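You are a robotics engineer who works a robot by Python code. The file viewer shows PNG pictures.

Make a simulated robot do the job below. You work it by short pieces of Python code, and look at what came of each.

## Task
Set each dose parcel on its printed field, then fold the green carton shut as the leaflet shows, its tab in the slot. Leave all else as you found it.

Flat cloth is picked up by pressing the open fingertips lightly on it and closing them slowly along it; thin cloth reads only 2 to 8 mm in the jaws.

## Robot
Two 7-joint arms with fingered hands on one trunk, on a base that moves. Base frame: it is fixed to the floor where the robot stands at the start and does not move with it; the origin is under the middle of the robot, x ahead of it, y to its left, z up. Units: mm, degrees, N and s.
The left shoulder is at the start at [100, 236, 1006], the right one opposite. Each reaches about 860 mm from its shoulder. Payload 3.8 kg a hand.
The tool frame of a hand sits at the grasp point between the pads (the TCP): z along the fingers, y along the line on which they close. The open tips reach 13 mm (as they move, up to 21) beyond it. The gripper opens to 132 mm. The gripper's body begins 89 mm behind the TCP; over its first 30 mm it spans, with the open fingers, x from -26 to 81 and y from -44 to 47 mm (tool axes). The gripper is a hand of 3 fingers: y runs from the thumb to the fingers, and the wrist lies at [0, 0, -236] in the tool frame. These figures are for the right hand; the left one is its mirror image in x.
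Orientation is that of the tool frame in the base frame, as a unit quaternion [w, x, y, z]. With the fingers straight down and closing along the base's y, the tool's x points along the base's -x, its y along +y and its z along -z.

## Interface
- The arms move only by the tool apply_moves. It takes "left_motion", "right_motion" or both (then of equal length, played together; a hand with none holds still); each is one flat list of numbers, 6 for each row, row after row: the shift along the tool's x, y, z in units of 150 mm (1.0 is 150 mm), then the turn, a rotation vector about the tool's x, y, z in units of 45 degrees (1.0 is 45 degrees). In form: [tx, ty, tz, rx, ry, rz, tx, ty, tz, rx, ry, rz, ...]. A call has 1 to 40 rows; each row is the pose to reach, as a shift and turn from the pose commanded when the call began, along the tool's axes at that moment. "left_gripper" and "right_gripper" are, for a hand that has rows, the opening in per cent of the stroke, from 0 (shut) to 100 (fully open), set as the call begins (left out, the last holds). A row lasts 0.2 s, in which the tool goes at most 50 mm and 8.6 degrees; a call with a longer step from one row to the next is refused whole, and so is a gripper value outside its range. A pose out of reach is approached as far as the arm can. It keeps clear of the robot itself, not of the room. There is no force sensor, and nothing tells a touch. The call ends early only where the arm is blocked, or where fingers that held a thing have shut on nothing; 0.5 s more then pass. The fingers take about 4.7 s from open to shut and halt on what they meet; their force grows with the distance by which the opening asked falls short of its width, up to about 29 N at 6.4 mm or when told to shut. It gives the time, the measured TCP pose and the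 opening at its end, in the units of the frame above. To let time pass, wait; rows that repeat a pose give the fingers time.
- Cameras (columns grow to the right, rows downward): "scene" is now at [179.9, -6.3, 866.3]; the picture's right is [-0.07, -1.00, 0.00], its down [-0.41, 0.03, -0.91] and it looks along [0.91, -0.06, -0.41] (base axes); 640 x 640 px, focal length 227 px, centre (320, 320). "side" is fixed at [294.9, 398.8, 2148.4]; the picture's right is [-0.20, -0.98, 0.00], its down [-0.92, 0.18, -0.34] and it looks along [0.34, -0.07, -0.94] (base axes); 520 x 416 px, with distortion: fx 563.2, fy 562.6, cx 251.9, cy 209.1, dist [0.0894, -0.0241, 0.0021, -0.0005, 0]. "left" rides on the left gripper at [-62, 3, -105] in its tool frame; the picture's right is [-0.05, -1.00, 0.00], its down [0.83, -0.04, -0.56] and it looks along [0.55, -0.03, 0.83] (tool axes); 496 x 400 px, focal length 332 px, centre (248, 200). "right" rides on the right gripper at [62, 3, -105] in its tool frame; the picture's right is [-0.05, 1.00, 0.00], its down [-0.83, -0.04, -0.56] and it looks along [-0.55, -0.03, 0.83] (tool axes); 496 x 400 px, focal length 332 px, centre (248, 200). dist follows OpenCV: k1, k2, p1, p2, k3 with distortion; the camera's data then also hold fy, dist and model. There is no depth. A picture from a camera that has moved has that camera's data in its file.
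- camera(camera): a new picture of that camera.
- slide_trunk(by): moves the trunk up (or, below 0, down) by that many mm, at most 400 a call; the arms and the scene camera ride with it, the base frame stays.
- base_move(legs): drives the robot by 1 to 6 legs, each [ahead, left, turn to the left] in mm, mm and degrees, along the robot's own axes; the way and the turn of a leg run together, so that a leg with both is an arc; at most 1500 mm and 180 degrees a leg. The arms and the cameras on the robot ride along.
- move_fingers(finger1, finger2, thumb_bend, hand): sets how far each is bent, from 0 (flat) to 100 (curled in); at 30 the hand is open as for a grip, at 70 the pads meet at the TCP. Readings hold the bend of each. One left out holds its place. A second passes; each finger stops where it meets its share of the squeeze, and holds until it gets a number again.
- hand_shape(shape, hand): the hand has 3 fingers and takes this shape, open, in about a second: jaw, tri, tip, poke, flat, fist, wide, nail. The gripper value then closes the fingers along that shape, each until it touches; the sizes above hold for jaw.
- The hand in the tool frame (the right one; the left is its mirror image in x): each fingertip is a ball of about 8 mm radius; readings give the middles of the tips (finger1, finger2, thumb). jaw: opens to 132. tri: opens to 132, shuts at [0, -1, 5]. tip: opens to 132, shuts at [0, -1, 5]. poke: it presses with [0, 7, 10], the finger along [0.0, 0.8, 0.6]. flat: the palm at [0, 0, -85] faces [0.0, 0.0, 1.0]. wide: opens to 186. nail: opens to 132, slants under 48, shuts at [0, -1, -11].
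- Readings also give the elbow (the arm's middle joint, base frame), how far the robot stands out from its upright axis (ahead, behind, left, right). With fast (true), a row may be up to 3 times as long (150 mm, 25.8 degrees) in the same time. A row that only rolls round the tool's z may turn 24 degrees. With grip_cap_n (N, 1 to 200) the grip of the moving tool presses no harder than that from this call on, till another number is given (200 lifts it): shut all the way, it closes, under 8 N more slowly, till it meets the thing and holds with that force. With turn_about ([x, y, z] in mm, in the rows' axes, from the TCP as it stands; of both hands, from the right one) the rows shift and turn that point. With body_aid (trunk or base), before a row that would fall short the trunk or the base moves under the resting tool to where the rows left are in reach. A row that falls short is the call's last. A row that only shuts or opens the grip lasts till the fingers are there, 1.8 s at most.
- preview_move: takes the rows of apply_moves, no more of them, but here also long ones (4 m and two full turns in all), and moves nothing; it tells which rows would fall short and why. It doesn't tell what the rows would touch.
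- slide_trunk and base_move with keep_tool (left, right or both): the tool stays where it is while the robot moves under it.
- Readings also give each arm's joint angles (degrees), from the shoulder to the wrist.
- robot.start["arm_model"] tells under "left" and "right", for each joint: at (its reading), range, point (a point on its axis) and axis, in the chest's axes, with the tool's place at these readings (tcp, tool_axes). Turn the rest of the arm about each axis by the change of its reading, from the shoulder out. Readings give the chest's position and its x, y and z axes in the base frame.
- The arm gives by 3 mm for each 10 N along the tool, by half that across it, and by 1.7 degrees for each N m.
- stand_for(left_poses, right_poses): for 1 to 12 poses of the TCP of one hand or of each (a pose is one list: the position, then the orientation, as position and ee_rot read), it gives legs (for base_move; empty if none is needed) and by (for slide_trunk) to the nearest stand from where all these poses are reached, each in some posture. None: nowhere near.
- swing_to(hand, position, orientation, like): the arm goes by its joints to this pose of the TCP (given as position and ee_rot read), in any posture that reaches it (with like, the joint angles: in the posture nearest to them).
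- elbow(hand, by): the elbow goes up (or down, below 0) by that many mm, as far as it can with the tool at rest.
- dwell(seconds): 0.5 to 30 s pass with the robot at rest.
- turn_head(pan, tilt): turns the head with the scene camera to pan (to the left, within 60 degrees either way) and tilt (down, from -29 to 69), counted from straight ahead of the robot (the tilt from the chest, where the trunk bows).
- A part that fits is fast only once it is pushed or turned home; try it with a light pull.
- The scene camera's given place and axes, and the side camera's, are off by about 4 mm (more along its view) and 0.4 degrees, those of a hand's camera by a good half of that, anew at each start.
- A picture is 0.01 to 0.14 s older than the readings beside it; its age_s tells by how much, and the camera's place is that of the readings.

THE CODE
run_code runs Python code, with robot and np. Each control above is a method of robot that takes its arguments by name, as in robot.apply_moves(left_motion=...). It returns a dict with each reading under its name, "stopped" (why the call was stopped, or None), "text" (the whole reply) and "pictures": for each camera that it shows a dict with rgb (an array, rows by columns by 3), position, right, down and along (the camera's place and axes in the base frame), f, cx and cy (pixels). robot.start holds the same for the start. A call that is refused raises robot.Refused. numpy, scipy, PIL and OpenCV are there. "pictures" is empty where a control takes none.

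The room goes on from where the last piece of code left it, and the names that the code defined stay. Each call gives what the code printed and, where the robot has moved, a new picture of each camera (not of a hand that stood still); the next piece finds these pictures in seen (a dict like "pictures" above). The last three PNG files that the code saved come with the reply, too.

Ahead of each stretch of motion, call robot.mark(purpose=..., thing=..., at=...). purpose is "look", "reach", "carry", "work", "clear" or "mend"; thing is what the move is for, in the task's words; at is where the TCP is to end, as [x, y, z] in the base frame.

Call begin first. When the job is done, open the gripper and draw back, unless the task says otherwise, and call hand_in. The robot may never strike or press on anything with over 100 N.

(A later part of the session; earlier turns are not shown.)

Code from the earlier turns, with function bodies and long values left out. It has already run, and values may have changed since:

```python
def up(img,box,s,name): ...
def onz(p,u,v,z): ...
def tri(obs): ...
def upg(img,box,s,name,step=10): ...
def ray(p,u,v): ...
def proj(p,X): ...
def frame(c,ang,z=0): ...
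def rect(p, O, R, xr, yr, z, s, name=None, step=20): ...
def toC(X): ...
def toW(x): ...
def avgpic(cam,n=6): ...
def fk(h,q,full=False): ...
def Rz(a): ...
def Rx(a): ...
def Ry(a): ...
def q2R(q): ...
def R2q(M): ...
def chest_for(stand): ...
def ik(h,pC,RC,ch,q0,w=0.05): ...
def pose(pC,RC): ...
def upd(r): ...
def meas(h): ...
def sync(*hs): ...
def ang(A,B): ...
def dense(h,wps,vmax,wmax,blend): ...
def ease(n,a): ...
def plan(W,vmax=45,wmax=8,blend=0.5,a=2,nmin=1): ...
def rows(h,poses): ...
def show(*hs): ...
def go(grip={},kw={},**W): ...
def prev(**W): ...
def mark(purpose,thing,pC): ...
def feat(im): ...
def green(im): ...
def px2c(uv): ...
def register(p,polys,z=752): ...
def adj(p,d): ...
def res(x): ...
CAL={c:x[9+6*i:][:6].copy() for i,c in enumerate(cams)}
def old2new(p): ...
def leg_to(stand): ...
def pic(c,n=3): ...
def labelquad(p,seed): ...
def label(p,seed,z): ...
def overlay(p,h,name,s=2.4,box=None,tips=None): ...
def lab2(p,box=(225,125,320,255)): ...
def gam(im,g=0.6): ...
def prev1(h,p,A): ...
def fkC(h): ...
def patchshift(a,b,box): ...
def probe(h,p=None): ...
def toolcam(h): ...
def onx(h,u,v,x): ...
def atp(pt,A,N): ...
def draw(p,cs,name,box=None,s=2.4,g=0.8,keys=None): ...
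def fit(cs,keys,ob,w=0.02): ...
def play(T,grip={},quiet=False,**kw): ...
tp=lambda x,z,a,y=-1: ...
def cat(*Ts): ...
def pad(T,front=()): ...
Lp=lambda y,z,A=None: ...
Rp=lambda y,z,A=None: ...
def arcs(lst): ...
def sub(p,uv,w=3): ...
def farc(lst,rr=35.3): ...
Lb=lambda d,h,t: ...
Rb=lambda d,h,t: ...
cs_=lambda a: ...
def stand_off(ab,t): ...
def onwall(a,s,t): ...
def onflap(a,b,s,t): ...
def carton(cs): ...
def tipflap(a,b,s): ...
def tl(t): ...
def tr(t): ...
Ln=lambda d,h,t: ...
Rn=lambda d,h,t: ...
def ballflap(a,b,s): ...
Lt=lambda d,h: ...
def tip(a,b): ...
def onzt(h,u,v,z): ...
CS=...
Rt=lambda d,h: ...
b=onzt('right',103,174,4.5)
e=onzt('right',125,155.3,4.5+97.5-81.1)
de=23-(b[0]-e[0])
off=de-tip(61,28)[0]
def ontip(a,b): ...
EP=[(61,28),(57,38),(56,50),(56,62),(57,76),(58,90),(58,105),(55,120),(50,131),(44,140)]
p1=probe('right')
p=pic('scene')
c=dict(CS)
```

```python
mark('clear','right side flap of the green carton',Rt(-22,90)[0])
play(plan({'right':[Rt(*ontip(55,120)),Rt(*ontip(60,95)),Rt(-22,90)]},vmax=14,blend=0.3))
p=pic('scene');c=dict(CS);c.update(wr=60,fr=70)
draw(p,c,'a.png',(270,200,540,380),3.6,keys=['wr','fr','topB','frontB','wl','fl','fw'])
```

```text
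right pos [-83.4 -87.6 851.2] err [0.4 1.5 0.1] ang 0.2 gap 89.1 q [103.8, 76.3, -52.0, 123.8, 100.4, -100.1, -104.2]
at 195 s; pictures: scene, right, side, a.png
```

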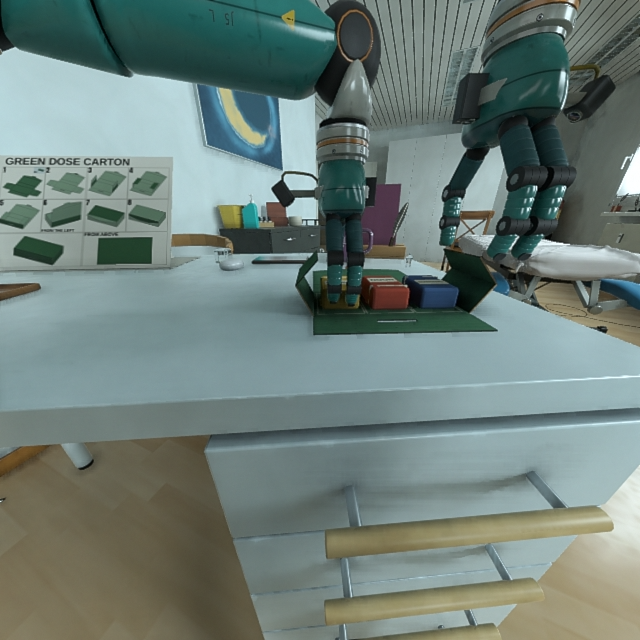

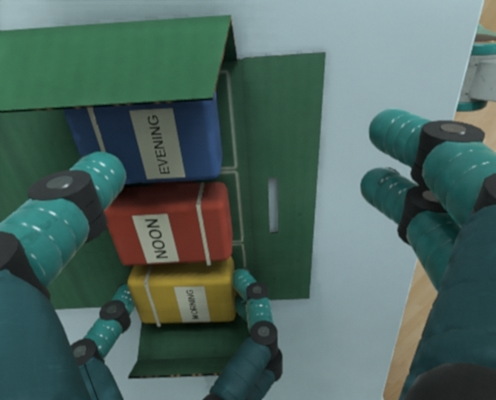

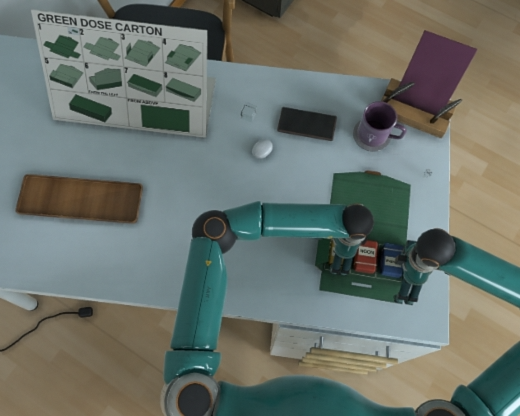

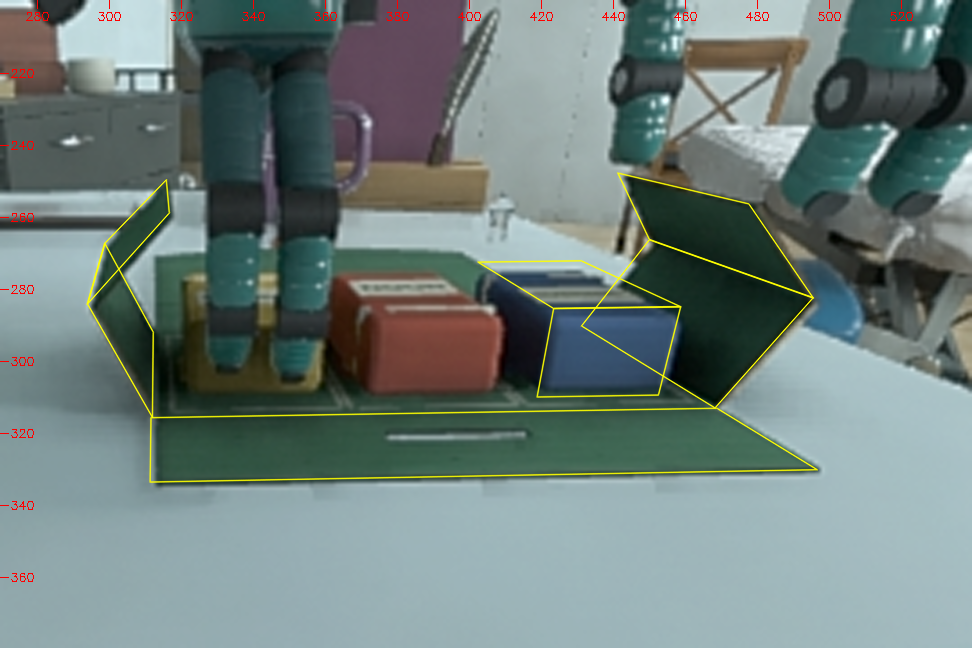

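```python
CS.update(wr=60,fr=70)
pr=pic('right');draw(pr,CS,'a.png',None,2.2)
ps=pic('side',6);upg(ps['rgb'],(25,5,215,145),6,'b.png',50)
pz=pic('scene',6);upg(pz['rgb'],(0,150,180,275),6.5,'c.png',50)
print(tip(60,70),tip(63.4,71.3))
```

```text
[-1.6 72. ] [-6.4 71.2]
at 195 s; pictures: a.png, b.png, c.png
```

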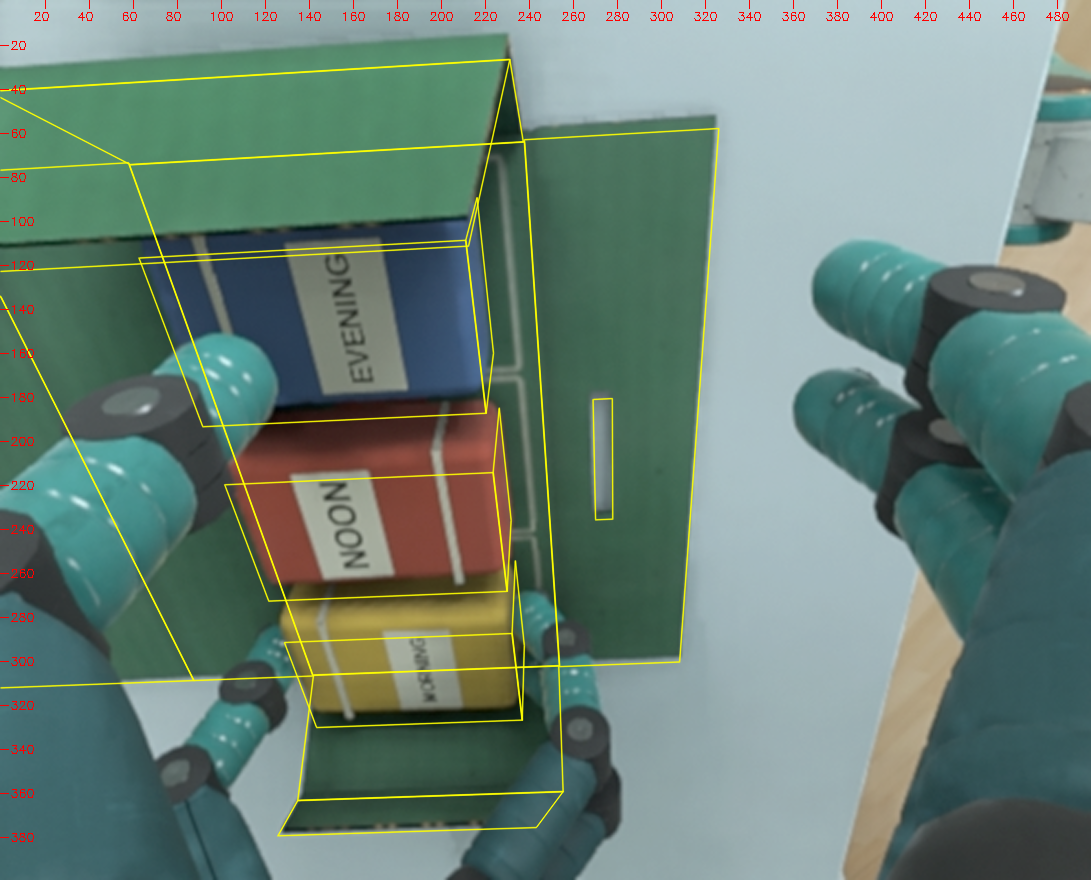

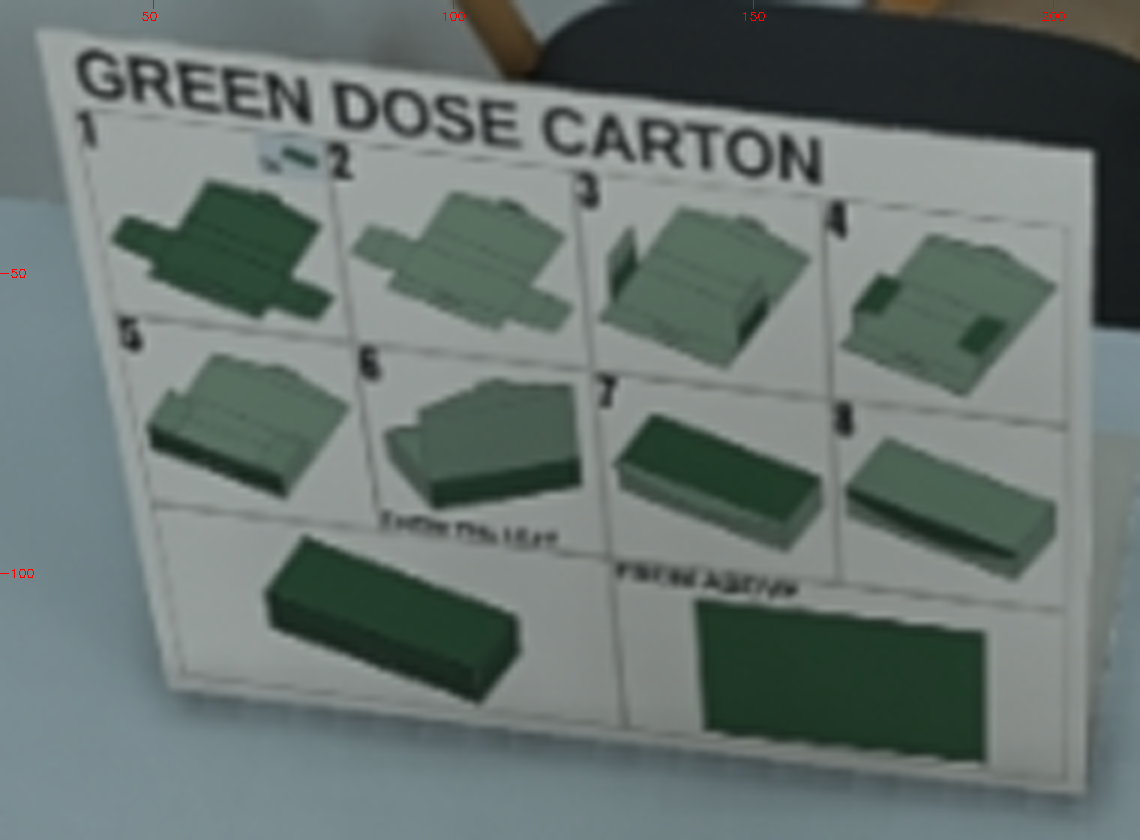

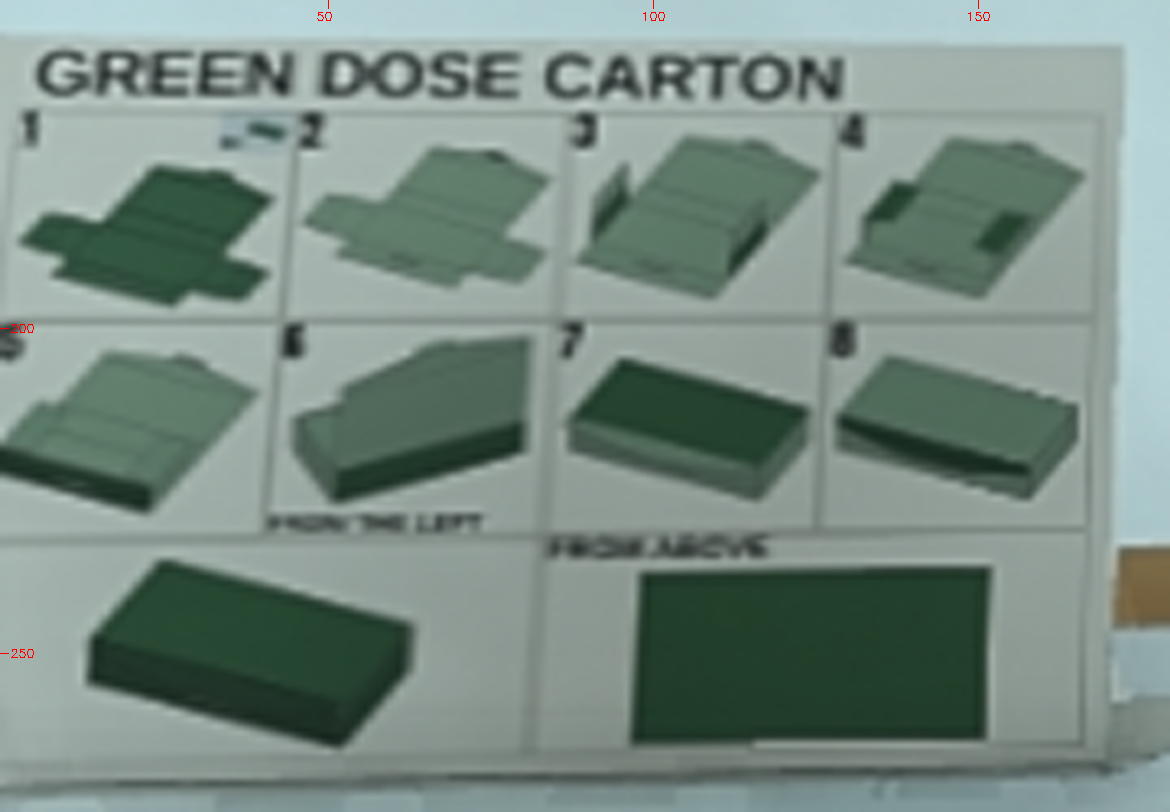

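```python
pr=pic('right',5);upg(gam(pr['rgb'],0.8),(190,0,340,120),7,'a.png',10)
upg(gam(pz['rgb'],0.7),(430,240,510,340),10,'b.png',10)
upg(gam(pr['rgb'],0.8),(110,280,330,400),5,'c.png',10)
print(toC(pr['position']))
```

```text
[ -88.2 -149.7  953.1]
at 195 s; pictures: a.png, b.png, c.png
```

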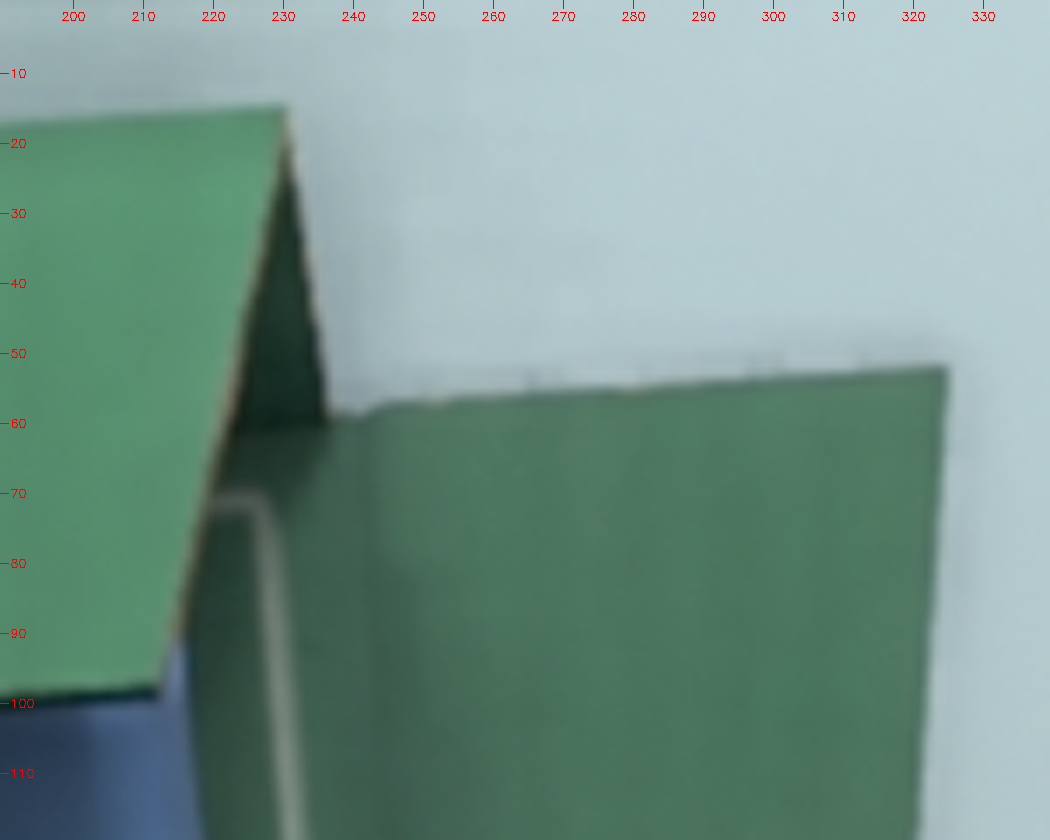

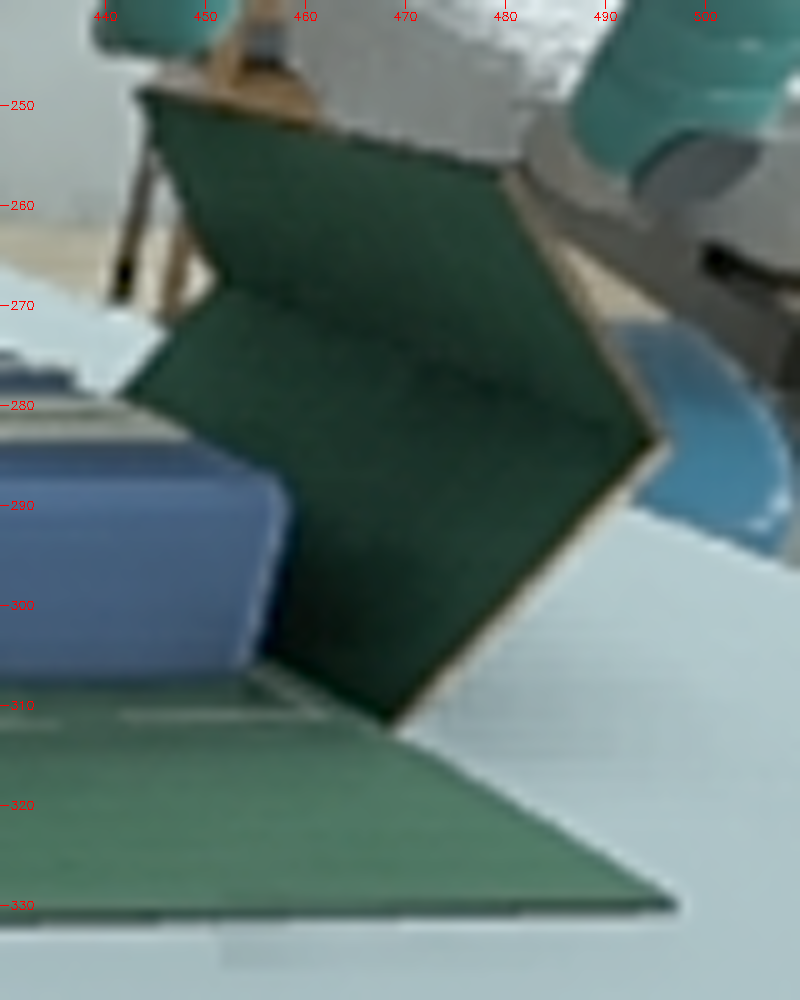

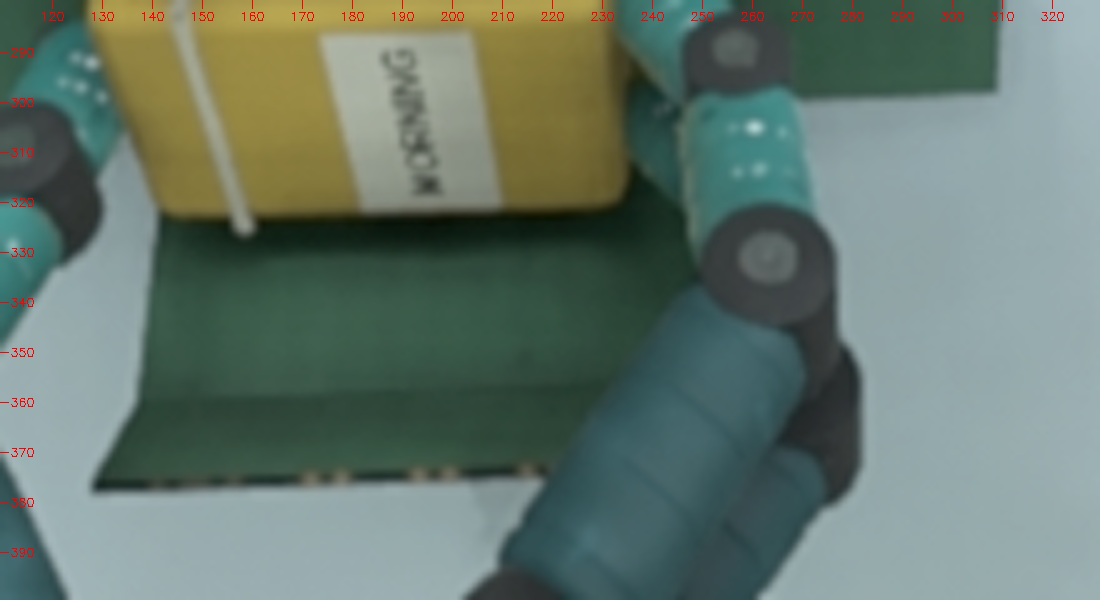

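```python
ob=[(pz,'wr',0,(468.7,312.2)),(pz,'wr',1,(495.3,283.3)),(pz,'fr',1,(480,256.3)),(pz,'fr',2,(443.3,248.7)),(pz,'wr',2,(451.3,267.7)),(pz,'fw',1,(497,329.7))]
c1=fit(CS,['x','y','z','wr','fr'],ob);print(tip(c1['wr'],c1['fr']))
ob2=[(pr,'wr',0,(236,60)),(pr,'wr',1,(230.5,16)),(pr,'fr',1,(212.3,98.3)),(pr,'fw',1,(324.8,52)),(pr,'fw',2,(308.7,297.7))]
c2=fit(CS,['x','y','z','yaw','wr','fr'],ob2);print(tip(c2['wr'],c2['fr']))
c3=fit(CS,['x','y','z','yaw','wr','fr'],ob+ob2);print(tip(c3['wr'],c3['fr']))
```

```text
{'x': -18.6, 'y': -16.6, 'yaw': -1.9, 'flap': 0, 'tab': 94.8, 'wr': 59.6, 'fr': 67.4, 'wl': 63.4, 'fl': 71.3, 'roll': 0, 'z': 754.0} rms 0.39
[ 0.4 73.1]
{'x': -25.9, 'y': -11.4, 'yaw': -1.7, 'flap': 0, 'tab': 94.8, 'wr': 57.5, 'fr': 71.4, 'wl': 63.4, 'fl': 71.3, 'roll': 0, 'z': 755.4} rms 0.64
[ 0.8 71.4]
{'x': -25.8, 'y': -11.4, 'yaw': -1.6, 'flap': 0, 'tab': 94.8, 'wr': 57.7, 'fr': 70.6, 'wl': 63.4, 'fl': 71.3, 'roll': 0, 'z': 756.1} rms 0.81
[ 1.  71.8]
at 195 s; pictures: none, as the robot has not moved
```

```python
CS.update(x=-25.8,y=-11.0,yaw=-1.7,wr=57.7,fr=70.6)
def onflap(a,b,s0=35.5,Rr=9.6):
    s=s0-8.5*np.radians(a+b-128.3)
    return np.array([0,0.5])+46.5*cs_(a)+s*cs_(a+b)+Rr*cs_(a+b-90)
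FP=[(58,70.6),(60,74),(62,83),(61,96),(56,110),(50,126),(48,140),(49,153),(50,166)]
print([np.round(onflap(*e),1) for e in FP])
W=[Rt(-2,89),Rt(*(onflap(*FP[0])+[1.5,6]))]+[Rt(*onflap(*e)) for e in FP[:5]]
mark('work','right side flap of the green carton',W[-1][0])
play(plan({'right':W},vmax=9,blend=0.2))
p=pic('scene');c=dict(CS);c.update(wr=56,fr=110,y=-9.7)
draw(p,c,'a.png',(400,220,540,340),7.0,keys=['wr','fr','topB','frontB'])
```

```text
[array([10. , 73.6]), array([ 6.1, 72.4]), array([ 0.3, 68.4]), array([-2.5, 62.2]), array([-0.7, 55.6]), array([ 2.2, 47.7]), array([ 3.4, 40.9]), array([ 4.1, 35.3]), array([ 6.1, 30.7])]
right pos [ -82.6 -108.2  817.8] err [1.2 2.2 1.1] ang 0.2 gap 89.1 q [97.8, 79.5, -52.4, 125.4, 96.4, -96.1, -107.7]
at 197 s; pictures: scene, right, side, a.png
```

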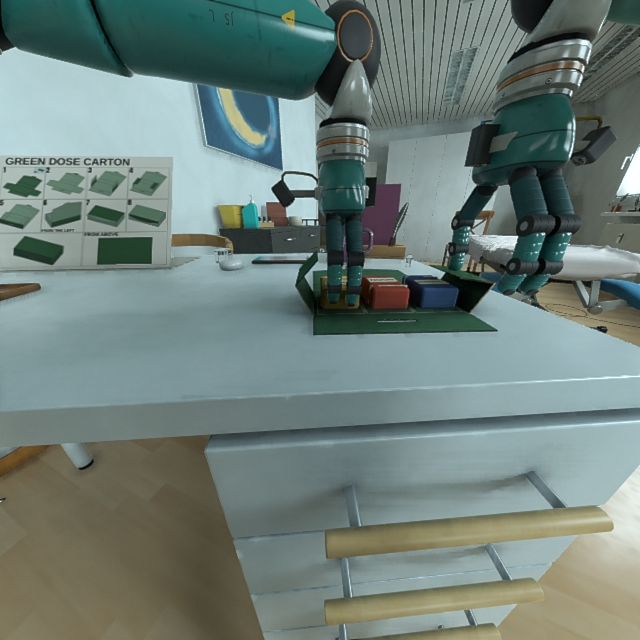

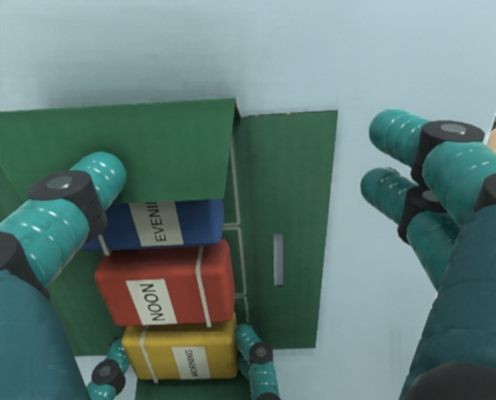

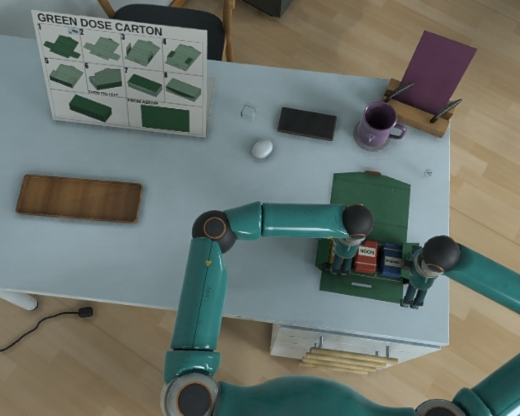

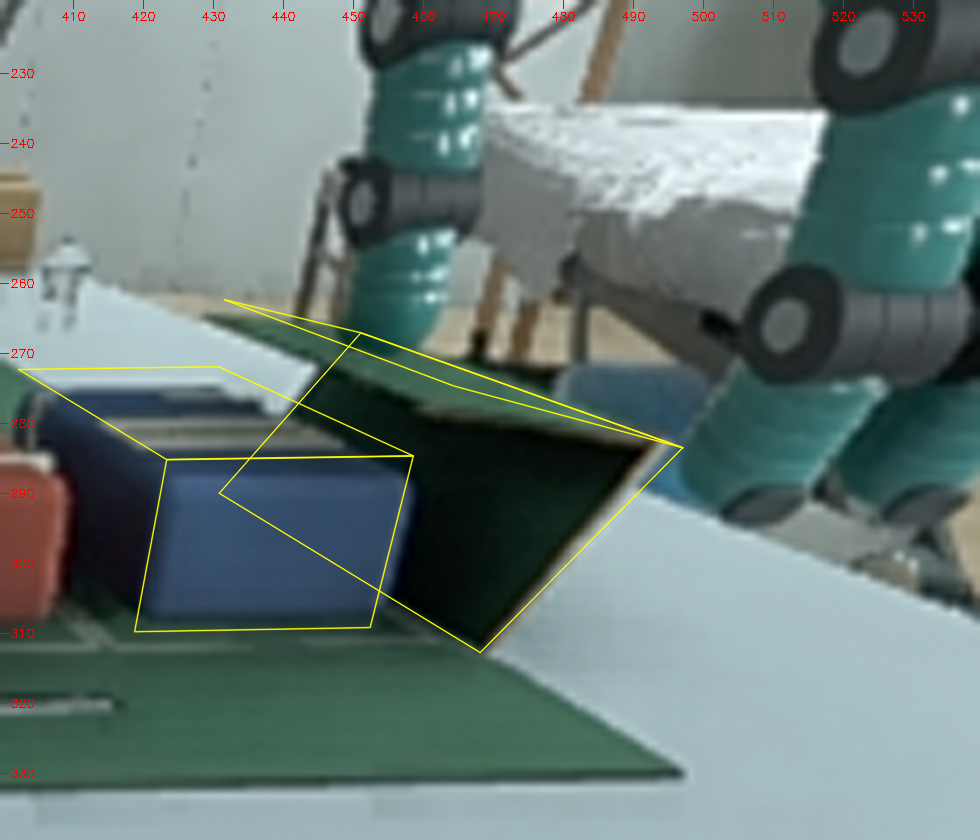

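```python
c=dict(CS);c.update(wr=60,fr=112)
pr=pic('right')
c=fit(c,['wr','fr'],[(p,'wr',1,(493.5,283.3)),(p,'fr',1,(459.5,278.3)),(p,'fr',2,(428.5,265)),(pr,'wr',1,(235,99)),(pr,'fr',1,(224,198.5))])
a,b=c['wr'],c['fr'];v=onflap(56,110)-(np.array([0,0.5])+46.5*cs_(a));s_now=v@cs_(a+b);r_now=v@cs_(a+b-90);print(s_now,r_now,tip(a,b))
s0=s_now+8.5*np.radians(a+b-128.3)
FP2=[(53,122),(48,133),(48,142),(49,153),(50,164)]
print([np.round(onflap(*e,s0,r_now),1) for e in FP2])
W=[Rt(*onflap(*e,s0,r_now)) for e in FP2[:3]]
mark('work','right side flap of the green carton',W[-1][0])
play(plan({'right':W},vmax=6,blend=0.2))
p=pic('scene');c=dict(CS);c.update(wr=48,fr=142,y=-9.7)
draw(p,c,'a.png',(400,220,540,340),7.0,keys=['wr','fr','topB','frontB'])
```

```text
{'x': -25.8, 'y': -11.0, 'yaw': -1.7, 'flap': 0, 'tab': 94.8, 'wr': 62.2, 'fr': 112.8, 'wl': 63.4, 'fl': 71.3, 'roll': 0} rms 1.96
23.51294304059999 11.963487905207446 [-17.6  46.3]
[array([ 5.6, 51.6]), array([ 8.3, 46.6]), array([ 8.1, 43.1]), array([ 7.9, 39.4]), array([ 8.5, 36.1])]
right pos [ -83.2 -120.3  804.6] err [ 0.6 -1.1  0.4] ang 0.3 gap 89.1 q [95.3, 81.3, -52.6, 125.8, 94.8, -94.1, -109.6]
at 199 s; pictures: scene, right, side, a.png
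```

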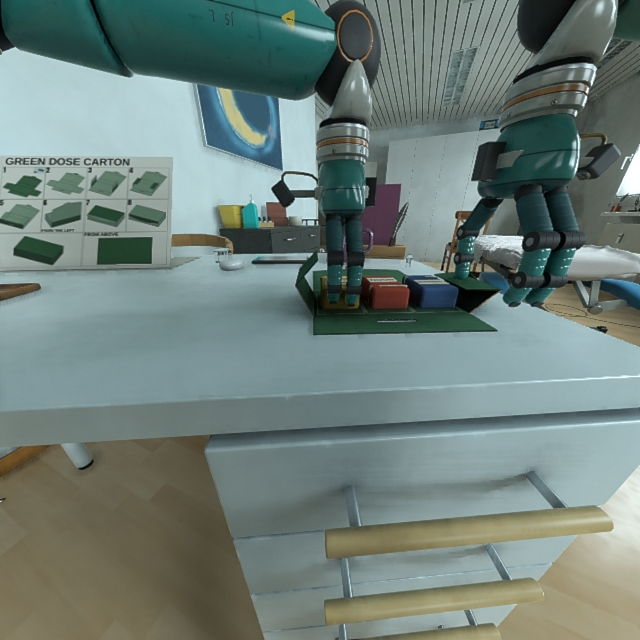

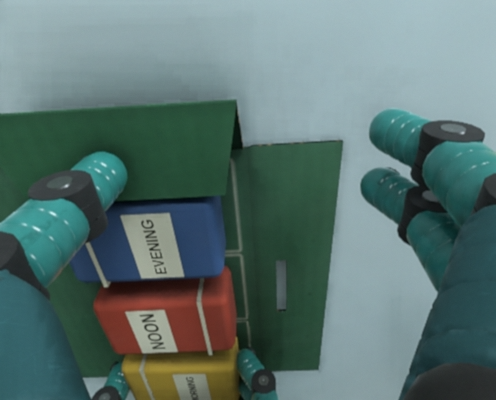

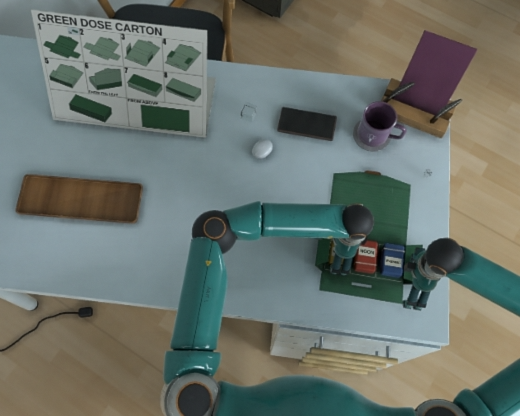

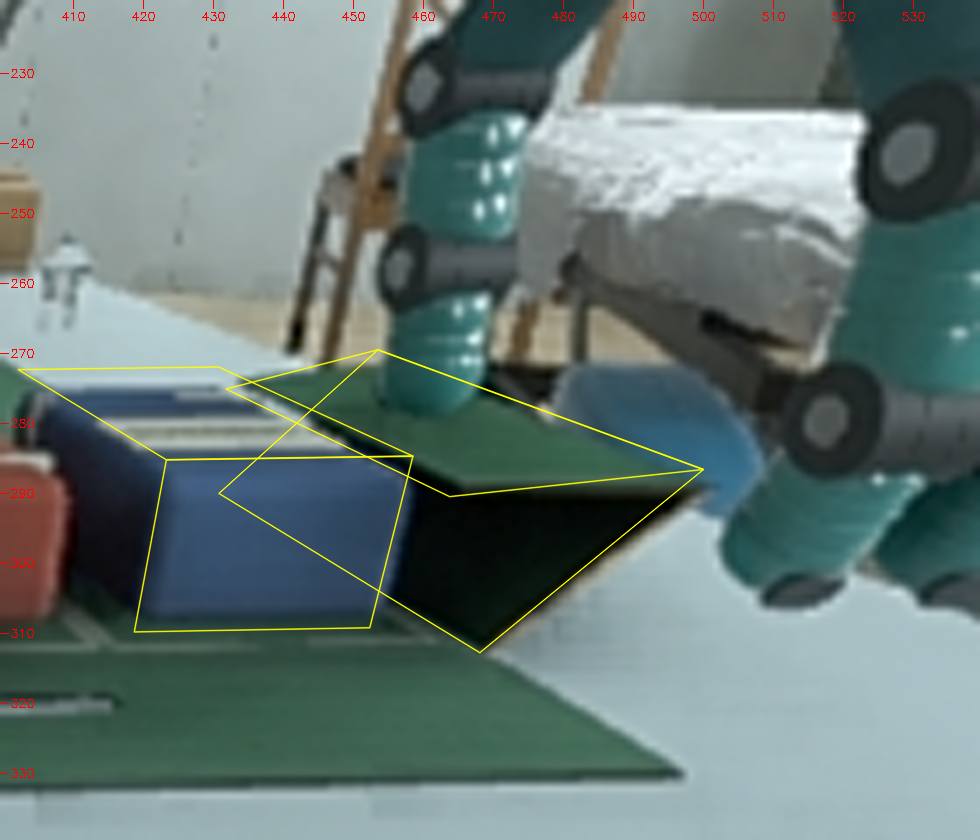

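```python
W=[Rt(5.5,39),Rt(3.5,32.5)]
mark('work','right side flap of the green carton',W[-1][0])
play(plan({'right':W},vmax=5,blend=0.3))
p=pic('scene');c=dict(CS);c.update(wr=48,fr=160,y=-9.7)
draw(p,c,'a.png',(400,220,540,340),7.0,keys=['wr','fr','topB','frontB'])
```

```text
right pos [ -83.4 -114.8  794.5] err [ 0.4 -0.2  0.9] ang 0.1 gap 89.0 q [95.7, 80.7, -55.0, 126.1, 93.6, -92.6, -108.8]
at 200 s; pictures: scene, right, side, a.png
```

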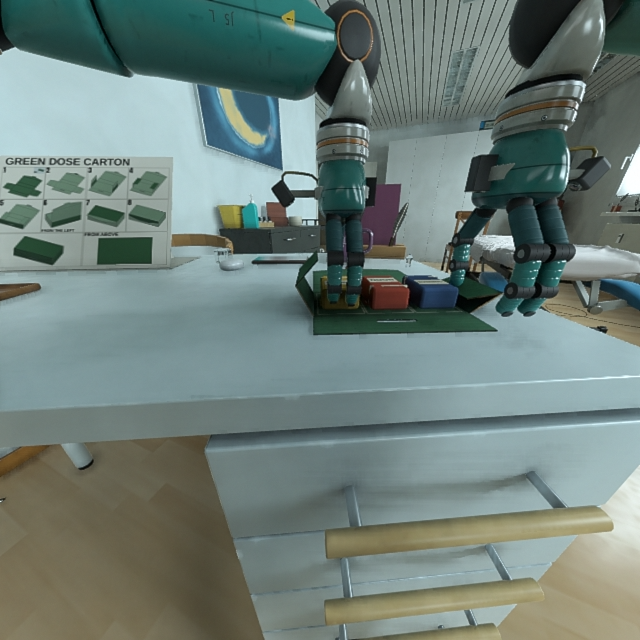

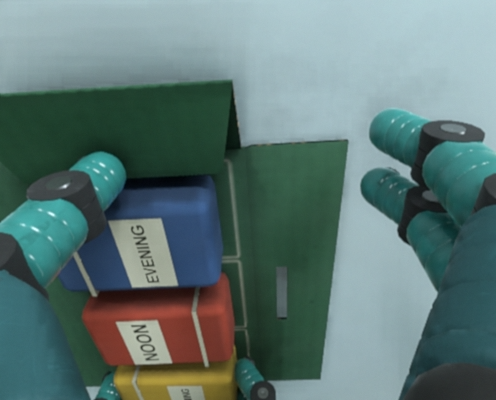

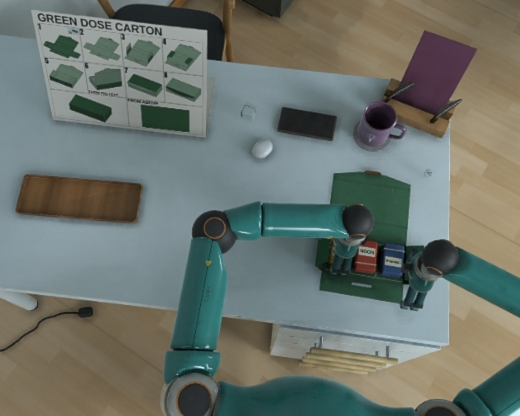

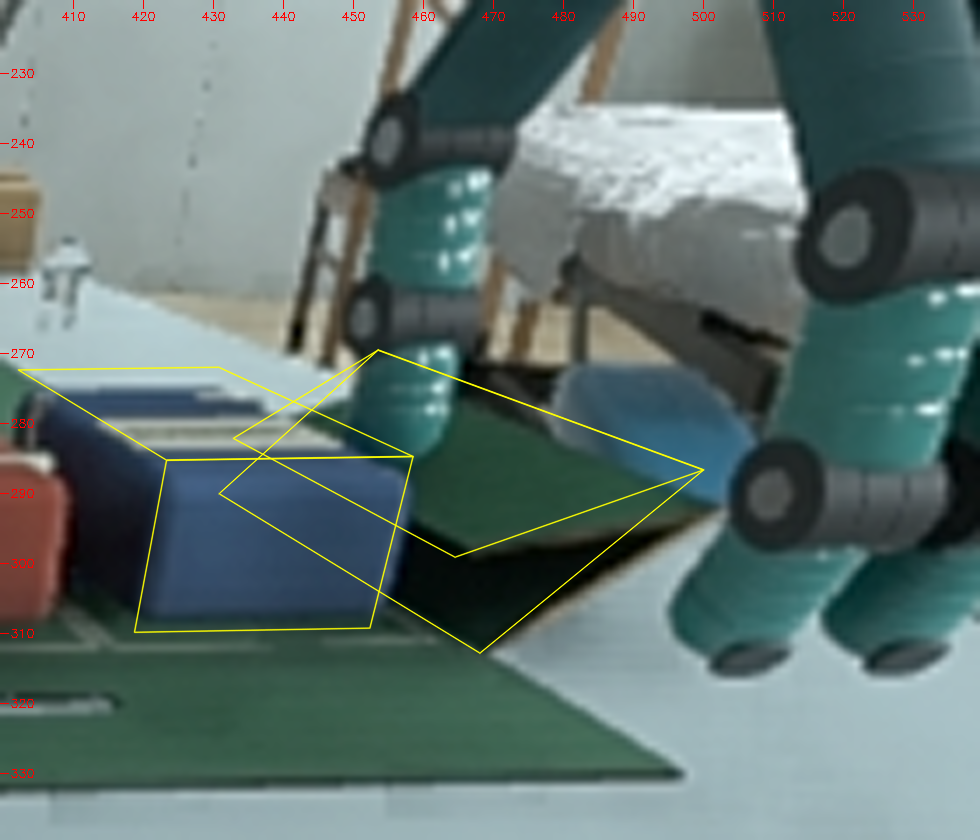

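```python
W=[Rt(1,45),Rt(-3,60),Rt(4,76),Rt(10,88)]
mark('clear','right side flap of the green carton',W[-1][0])
play(plan({'right':W},vmax=14,blend=0.3))
p=pic('scene',5);c=dict(CS);c.update(wr=55,fr=79,y=-9.7)
draw(p,c,'a.png',(400,220,540,340),7.0,keys=['wr','fr','topB','frontB'])
```

```text
right pos [ -83.3 -119.7  849.4] err [0.5 1.4 0.3] ang 0.2 gap 89.3 q [101.0, 82.1, -50.8, 124.3, 101.0, -98.5, -109.6]
at 202 s; pictures: scene, right, side, a.png
```

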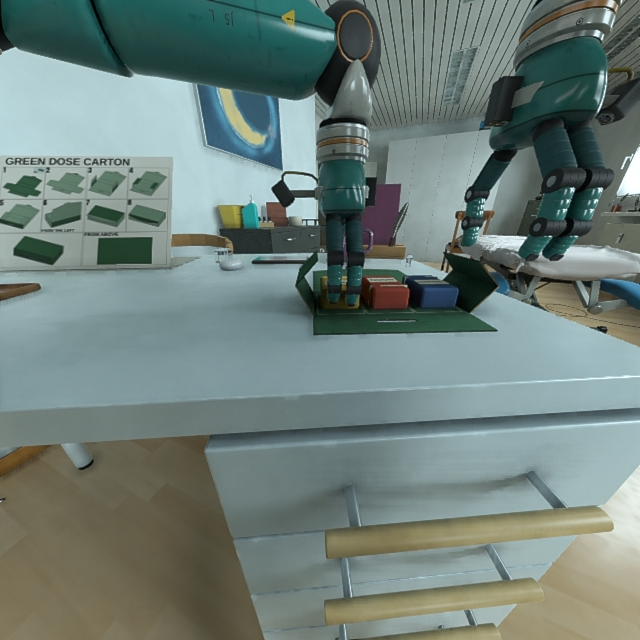

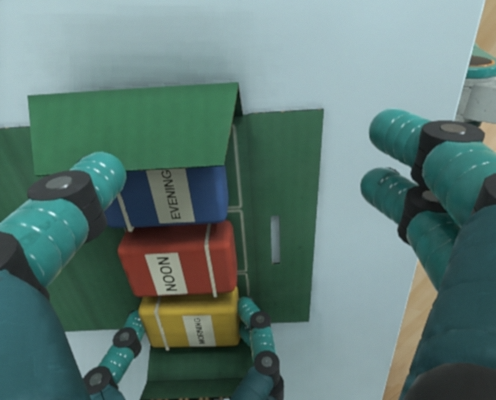

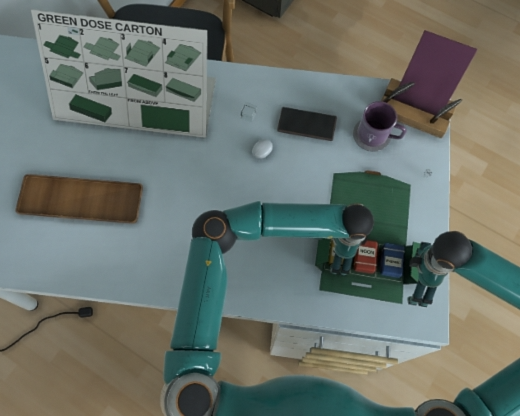

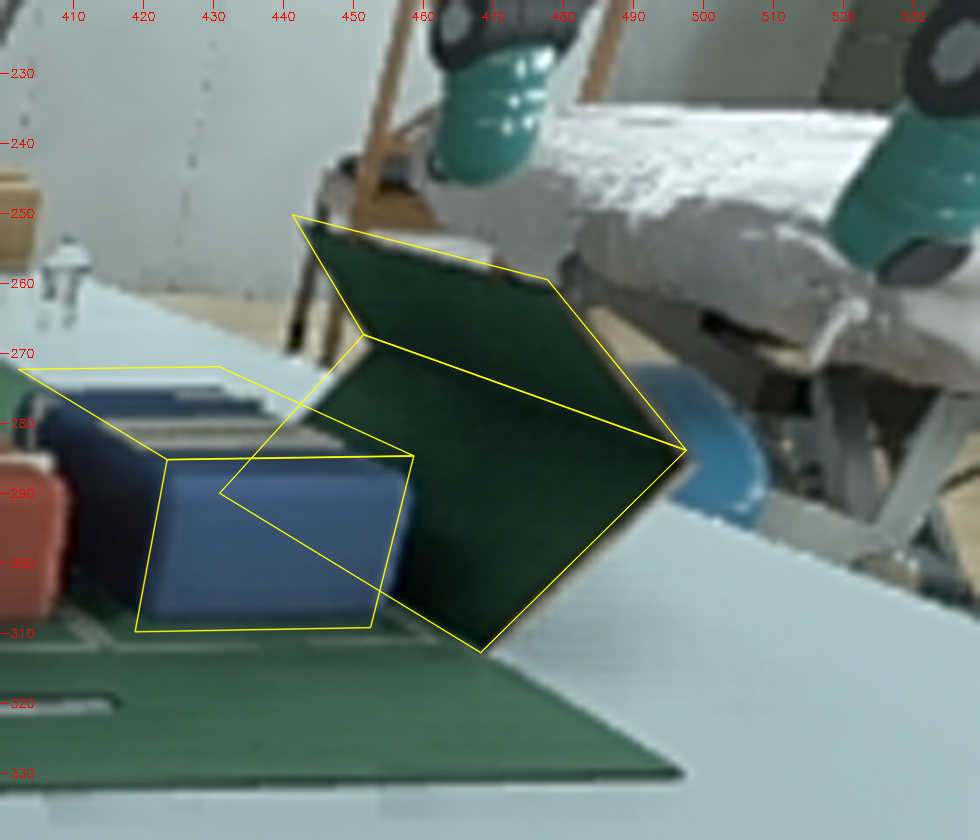

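```python
cr=lambda a:np.array([0,0.5])+46.5*cs_(a)
pw=lambda a:np.array([0,0.5])+41*cs_(a)+10.3*cs_(a-90)
W=[Rt(42,68),Rt(44,38)]+[Rt(*(cr(a)+[10.5,-3])) for a in (53,65,78,90)]+[Rt(*pw(104))]
mark('work','right side wall of the green carton',W[-1][0])
play(plan({'right':W},vmax=12,blend=0.3))
p=pic('scene');c=dict(CS);c.update(wr=104,fr=80,y=-9.7)
draw(p,c,'a.png',(400,220,540,340),7.0,keys=['wr','fr','topB','frontB'])
```

```text
right pos [ -83.1 -112.4  804.5] err [ 0.7 -1.2  0.6] ang 0.3 gap 89.3 q [96.2, 80.1, -53.9, 125.9, 94.6, -94.0, -108.3]
at 205 s; pictures: scene, right, side, a.png
```

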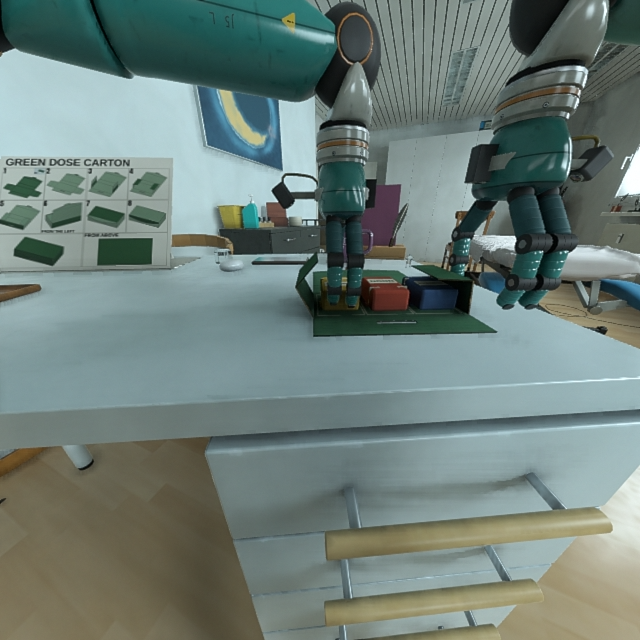

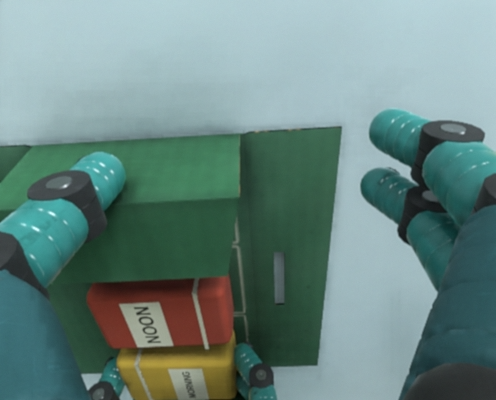

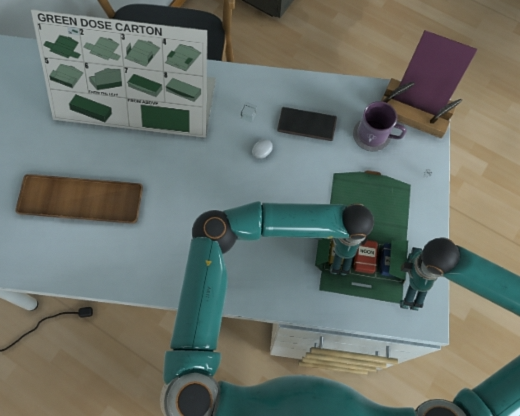

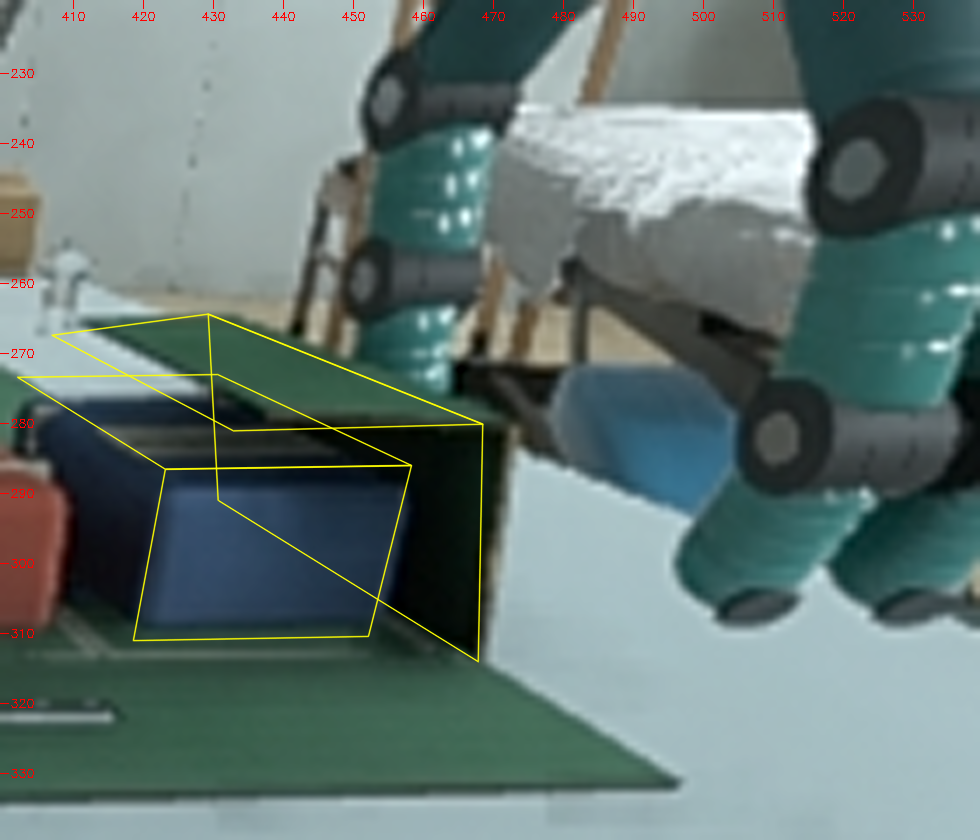

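```python
q=pw(104)
W=[Rt(q[0]-6,q[1]-1)]
mark('work','right side wall of the green carton',W[-1][0])
play(plan({'right':W},vmax=5,blend=0.3),quiet=True)
p0=pic('scene',2)
W=[Rt(12,44),Rt(34,52),Rt(44,66)]
mark('clear','right side wall of the green carton',W[-1][0])
play(plan({'right':W},vmax=14,blend=0.3))
p=pic('scene');c=dict(CS);c.update(wr=107,fr=80,y=-9.7)
draw(p0,c,'b.png',(400,220,540,340),7.0,keys=['wr','fr','topB','frontB'])
c.update(wr=60)
draw(p,c,'a.png',(400,220,540,340),7.0,keys=['wr','fr','topB','frontB'])
```

```text
right pos [ -82.  -153.5  827.1] err [1.8 1.7 0. ] ang 0.2 gap 88.9 q [94.8, 87.8, -50.5, 124.7, 98.8, -94.1, -116.0]
at 208 s; pictures: scene, right, side, b.png, a.png
```

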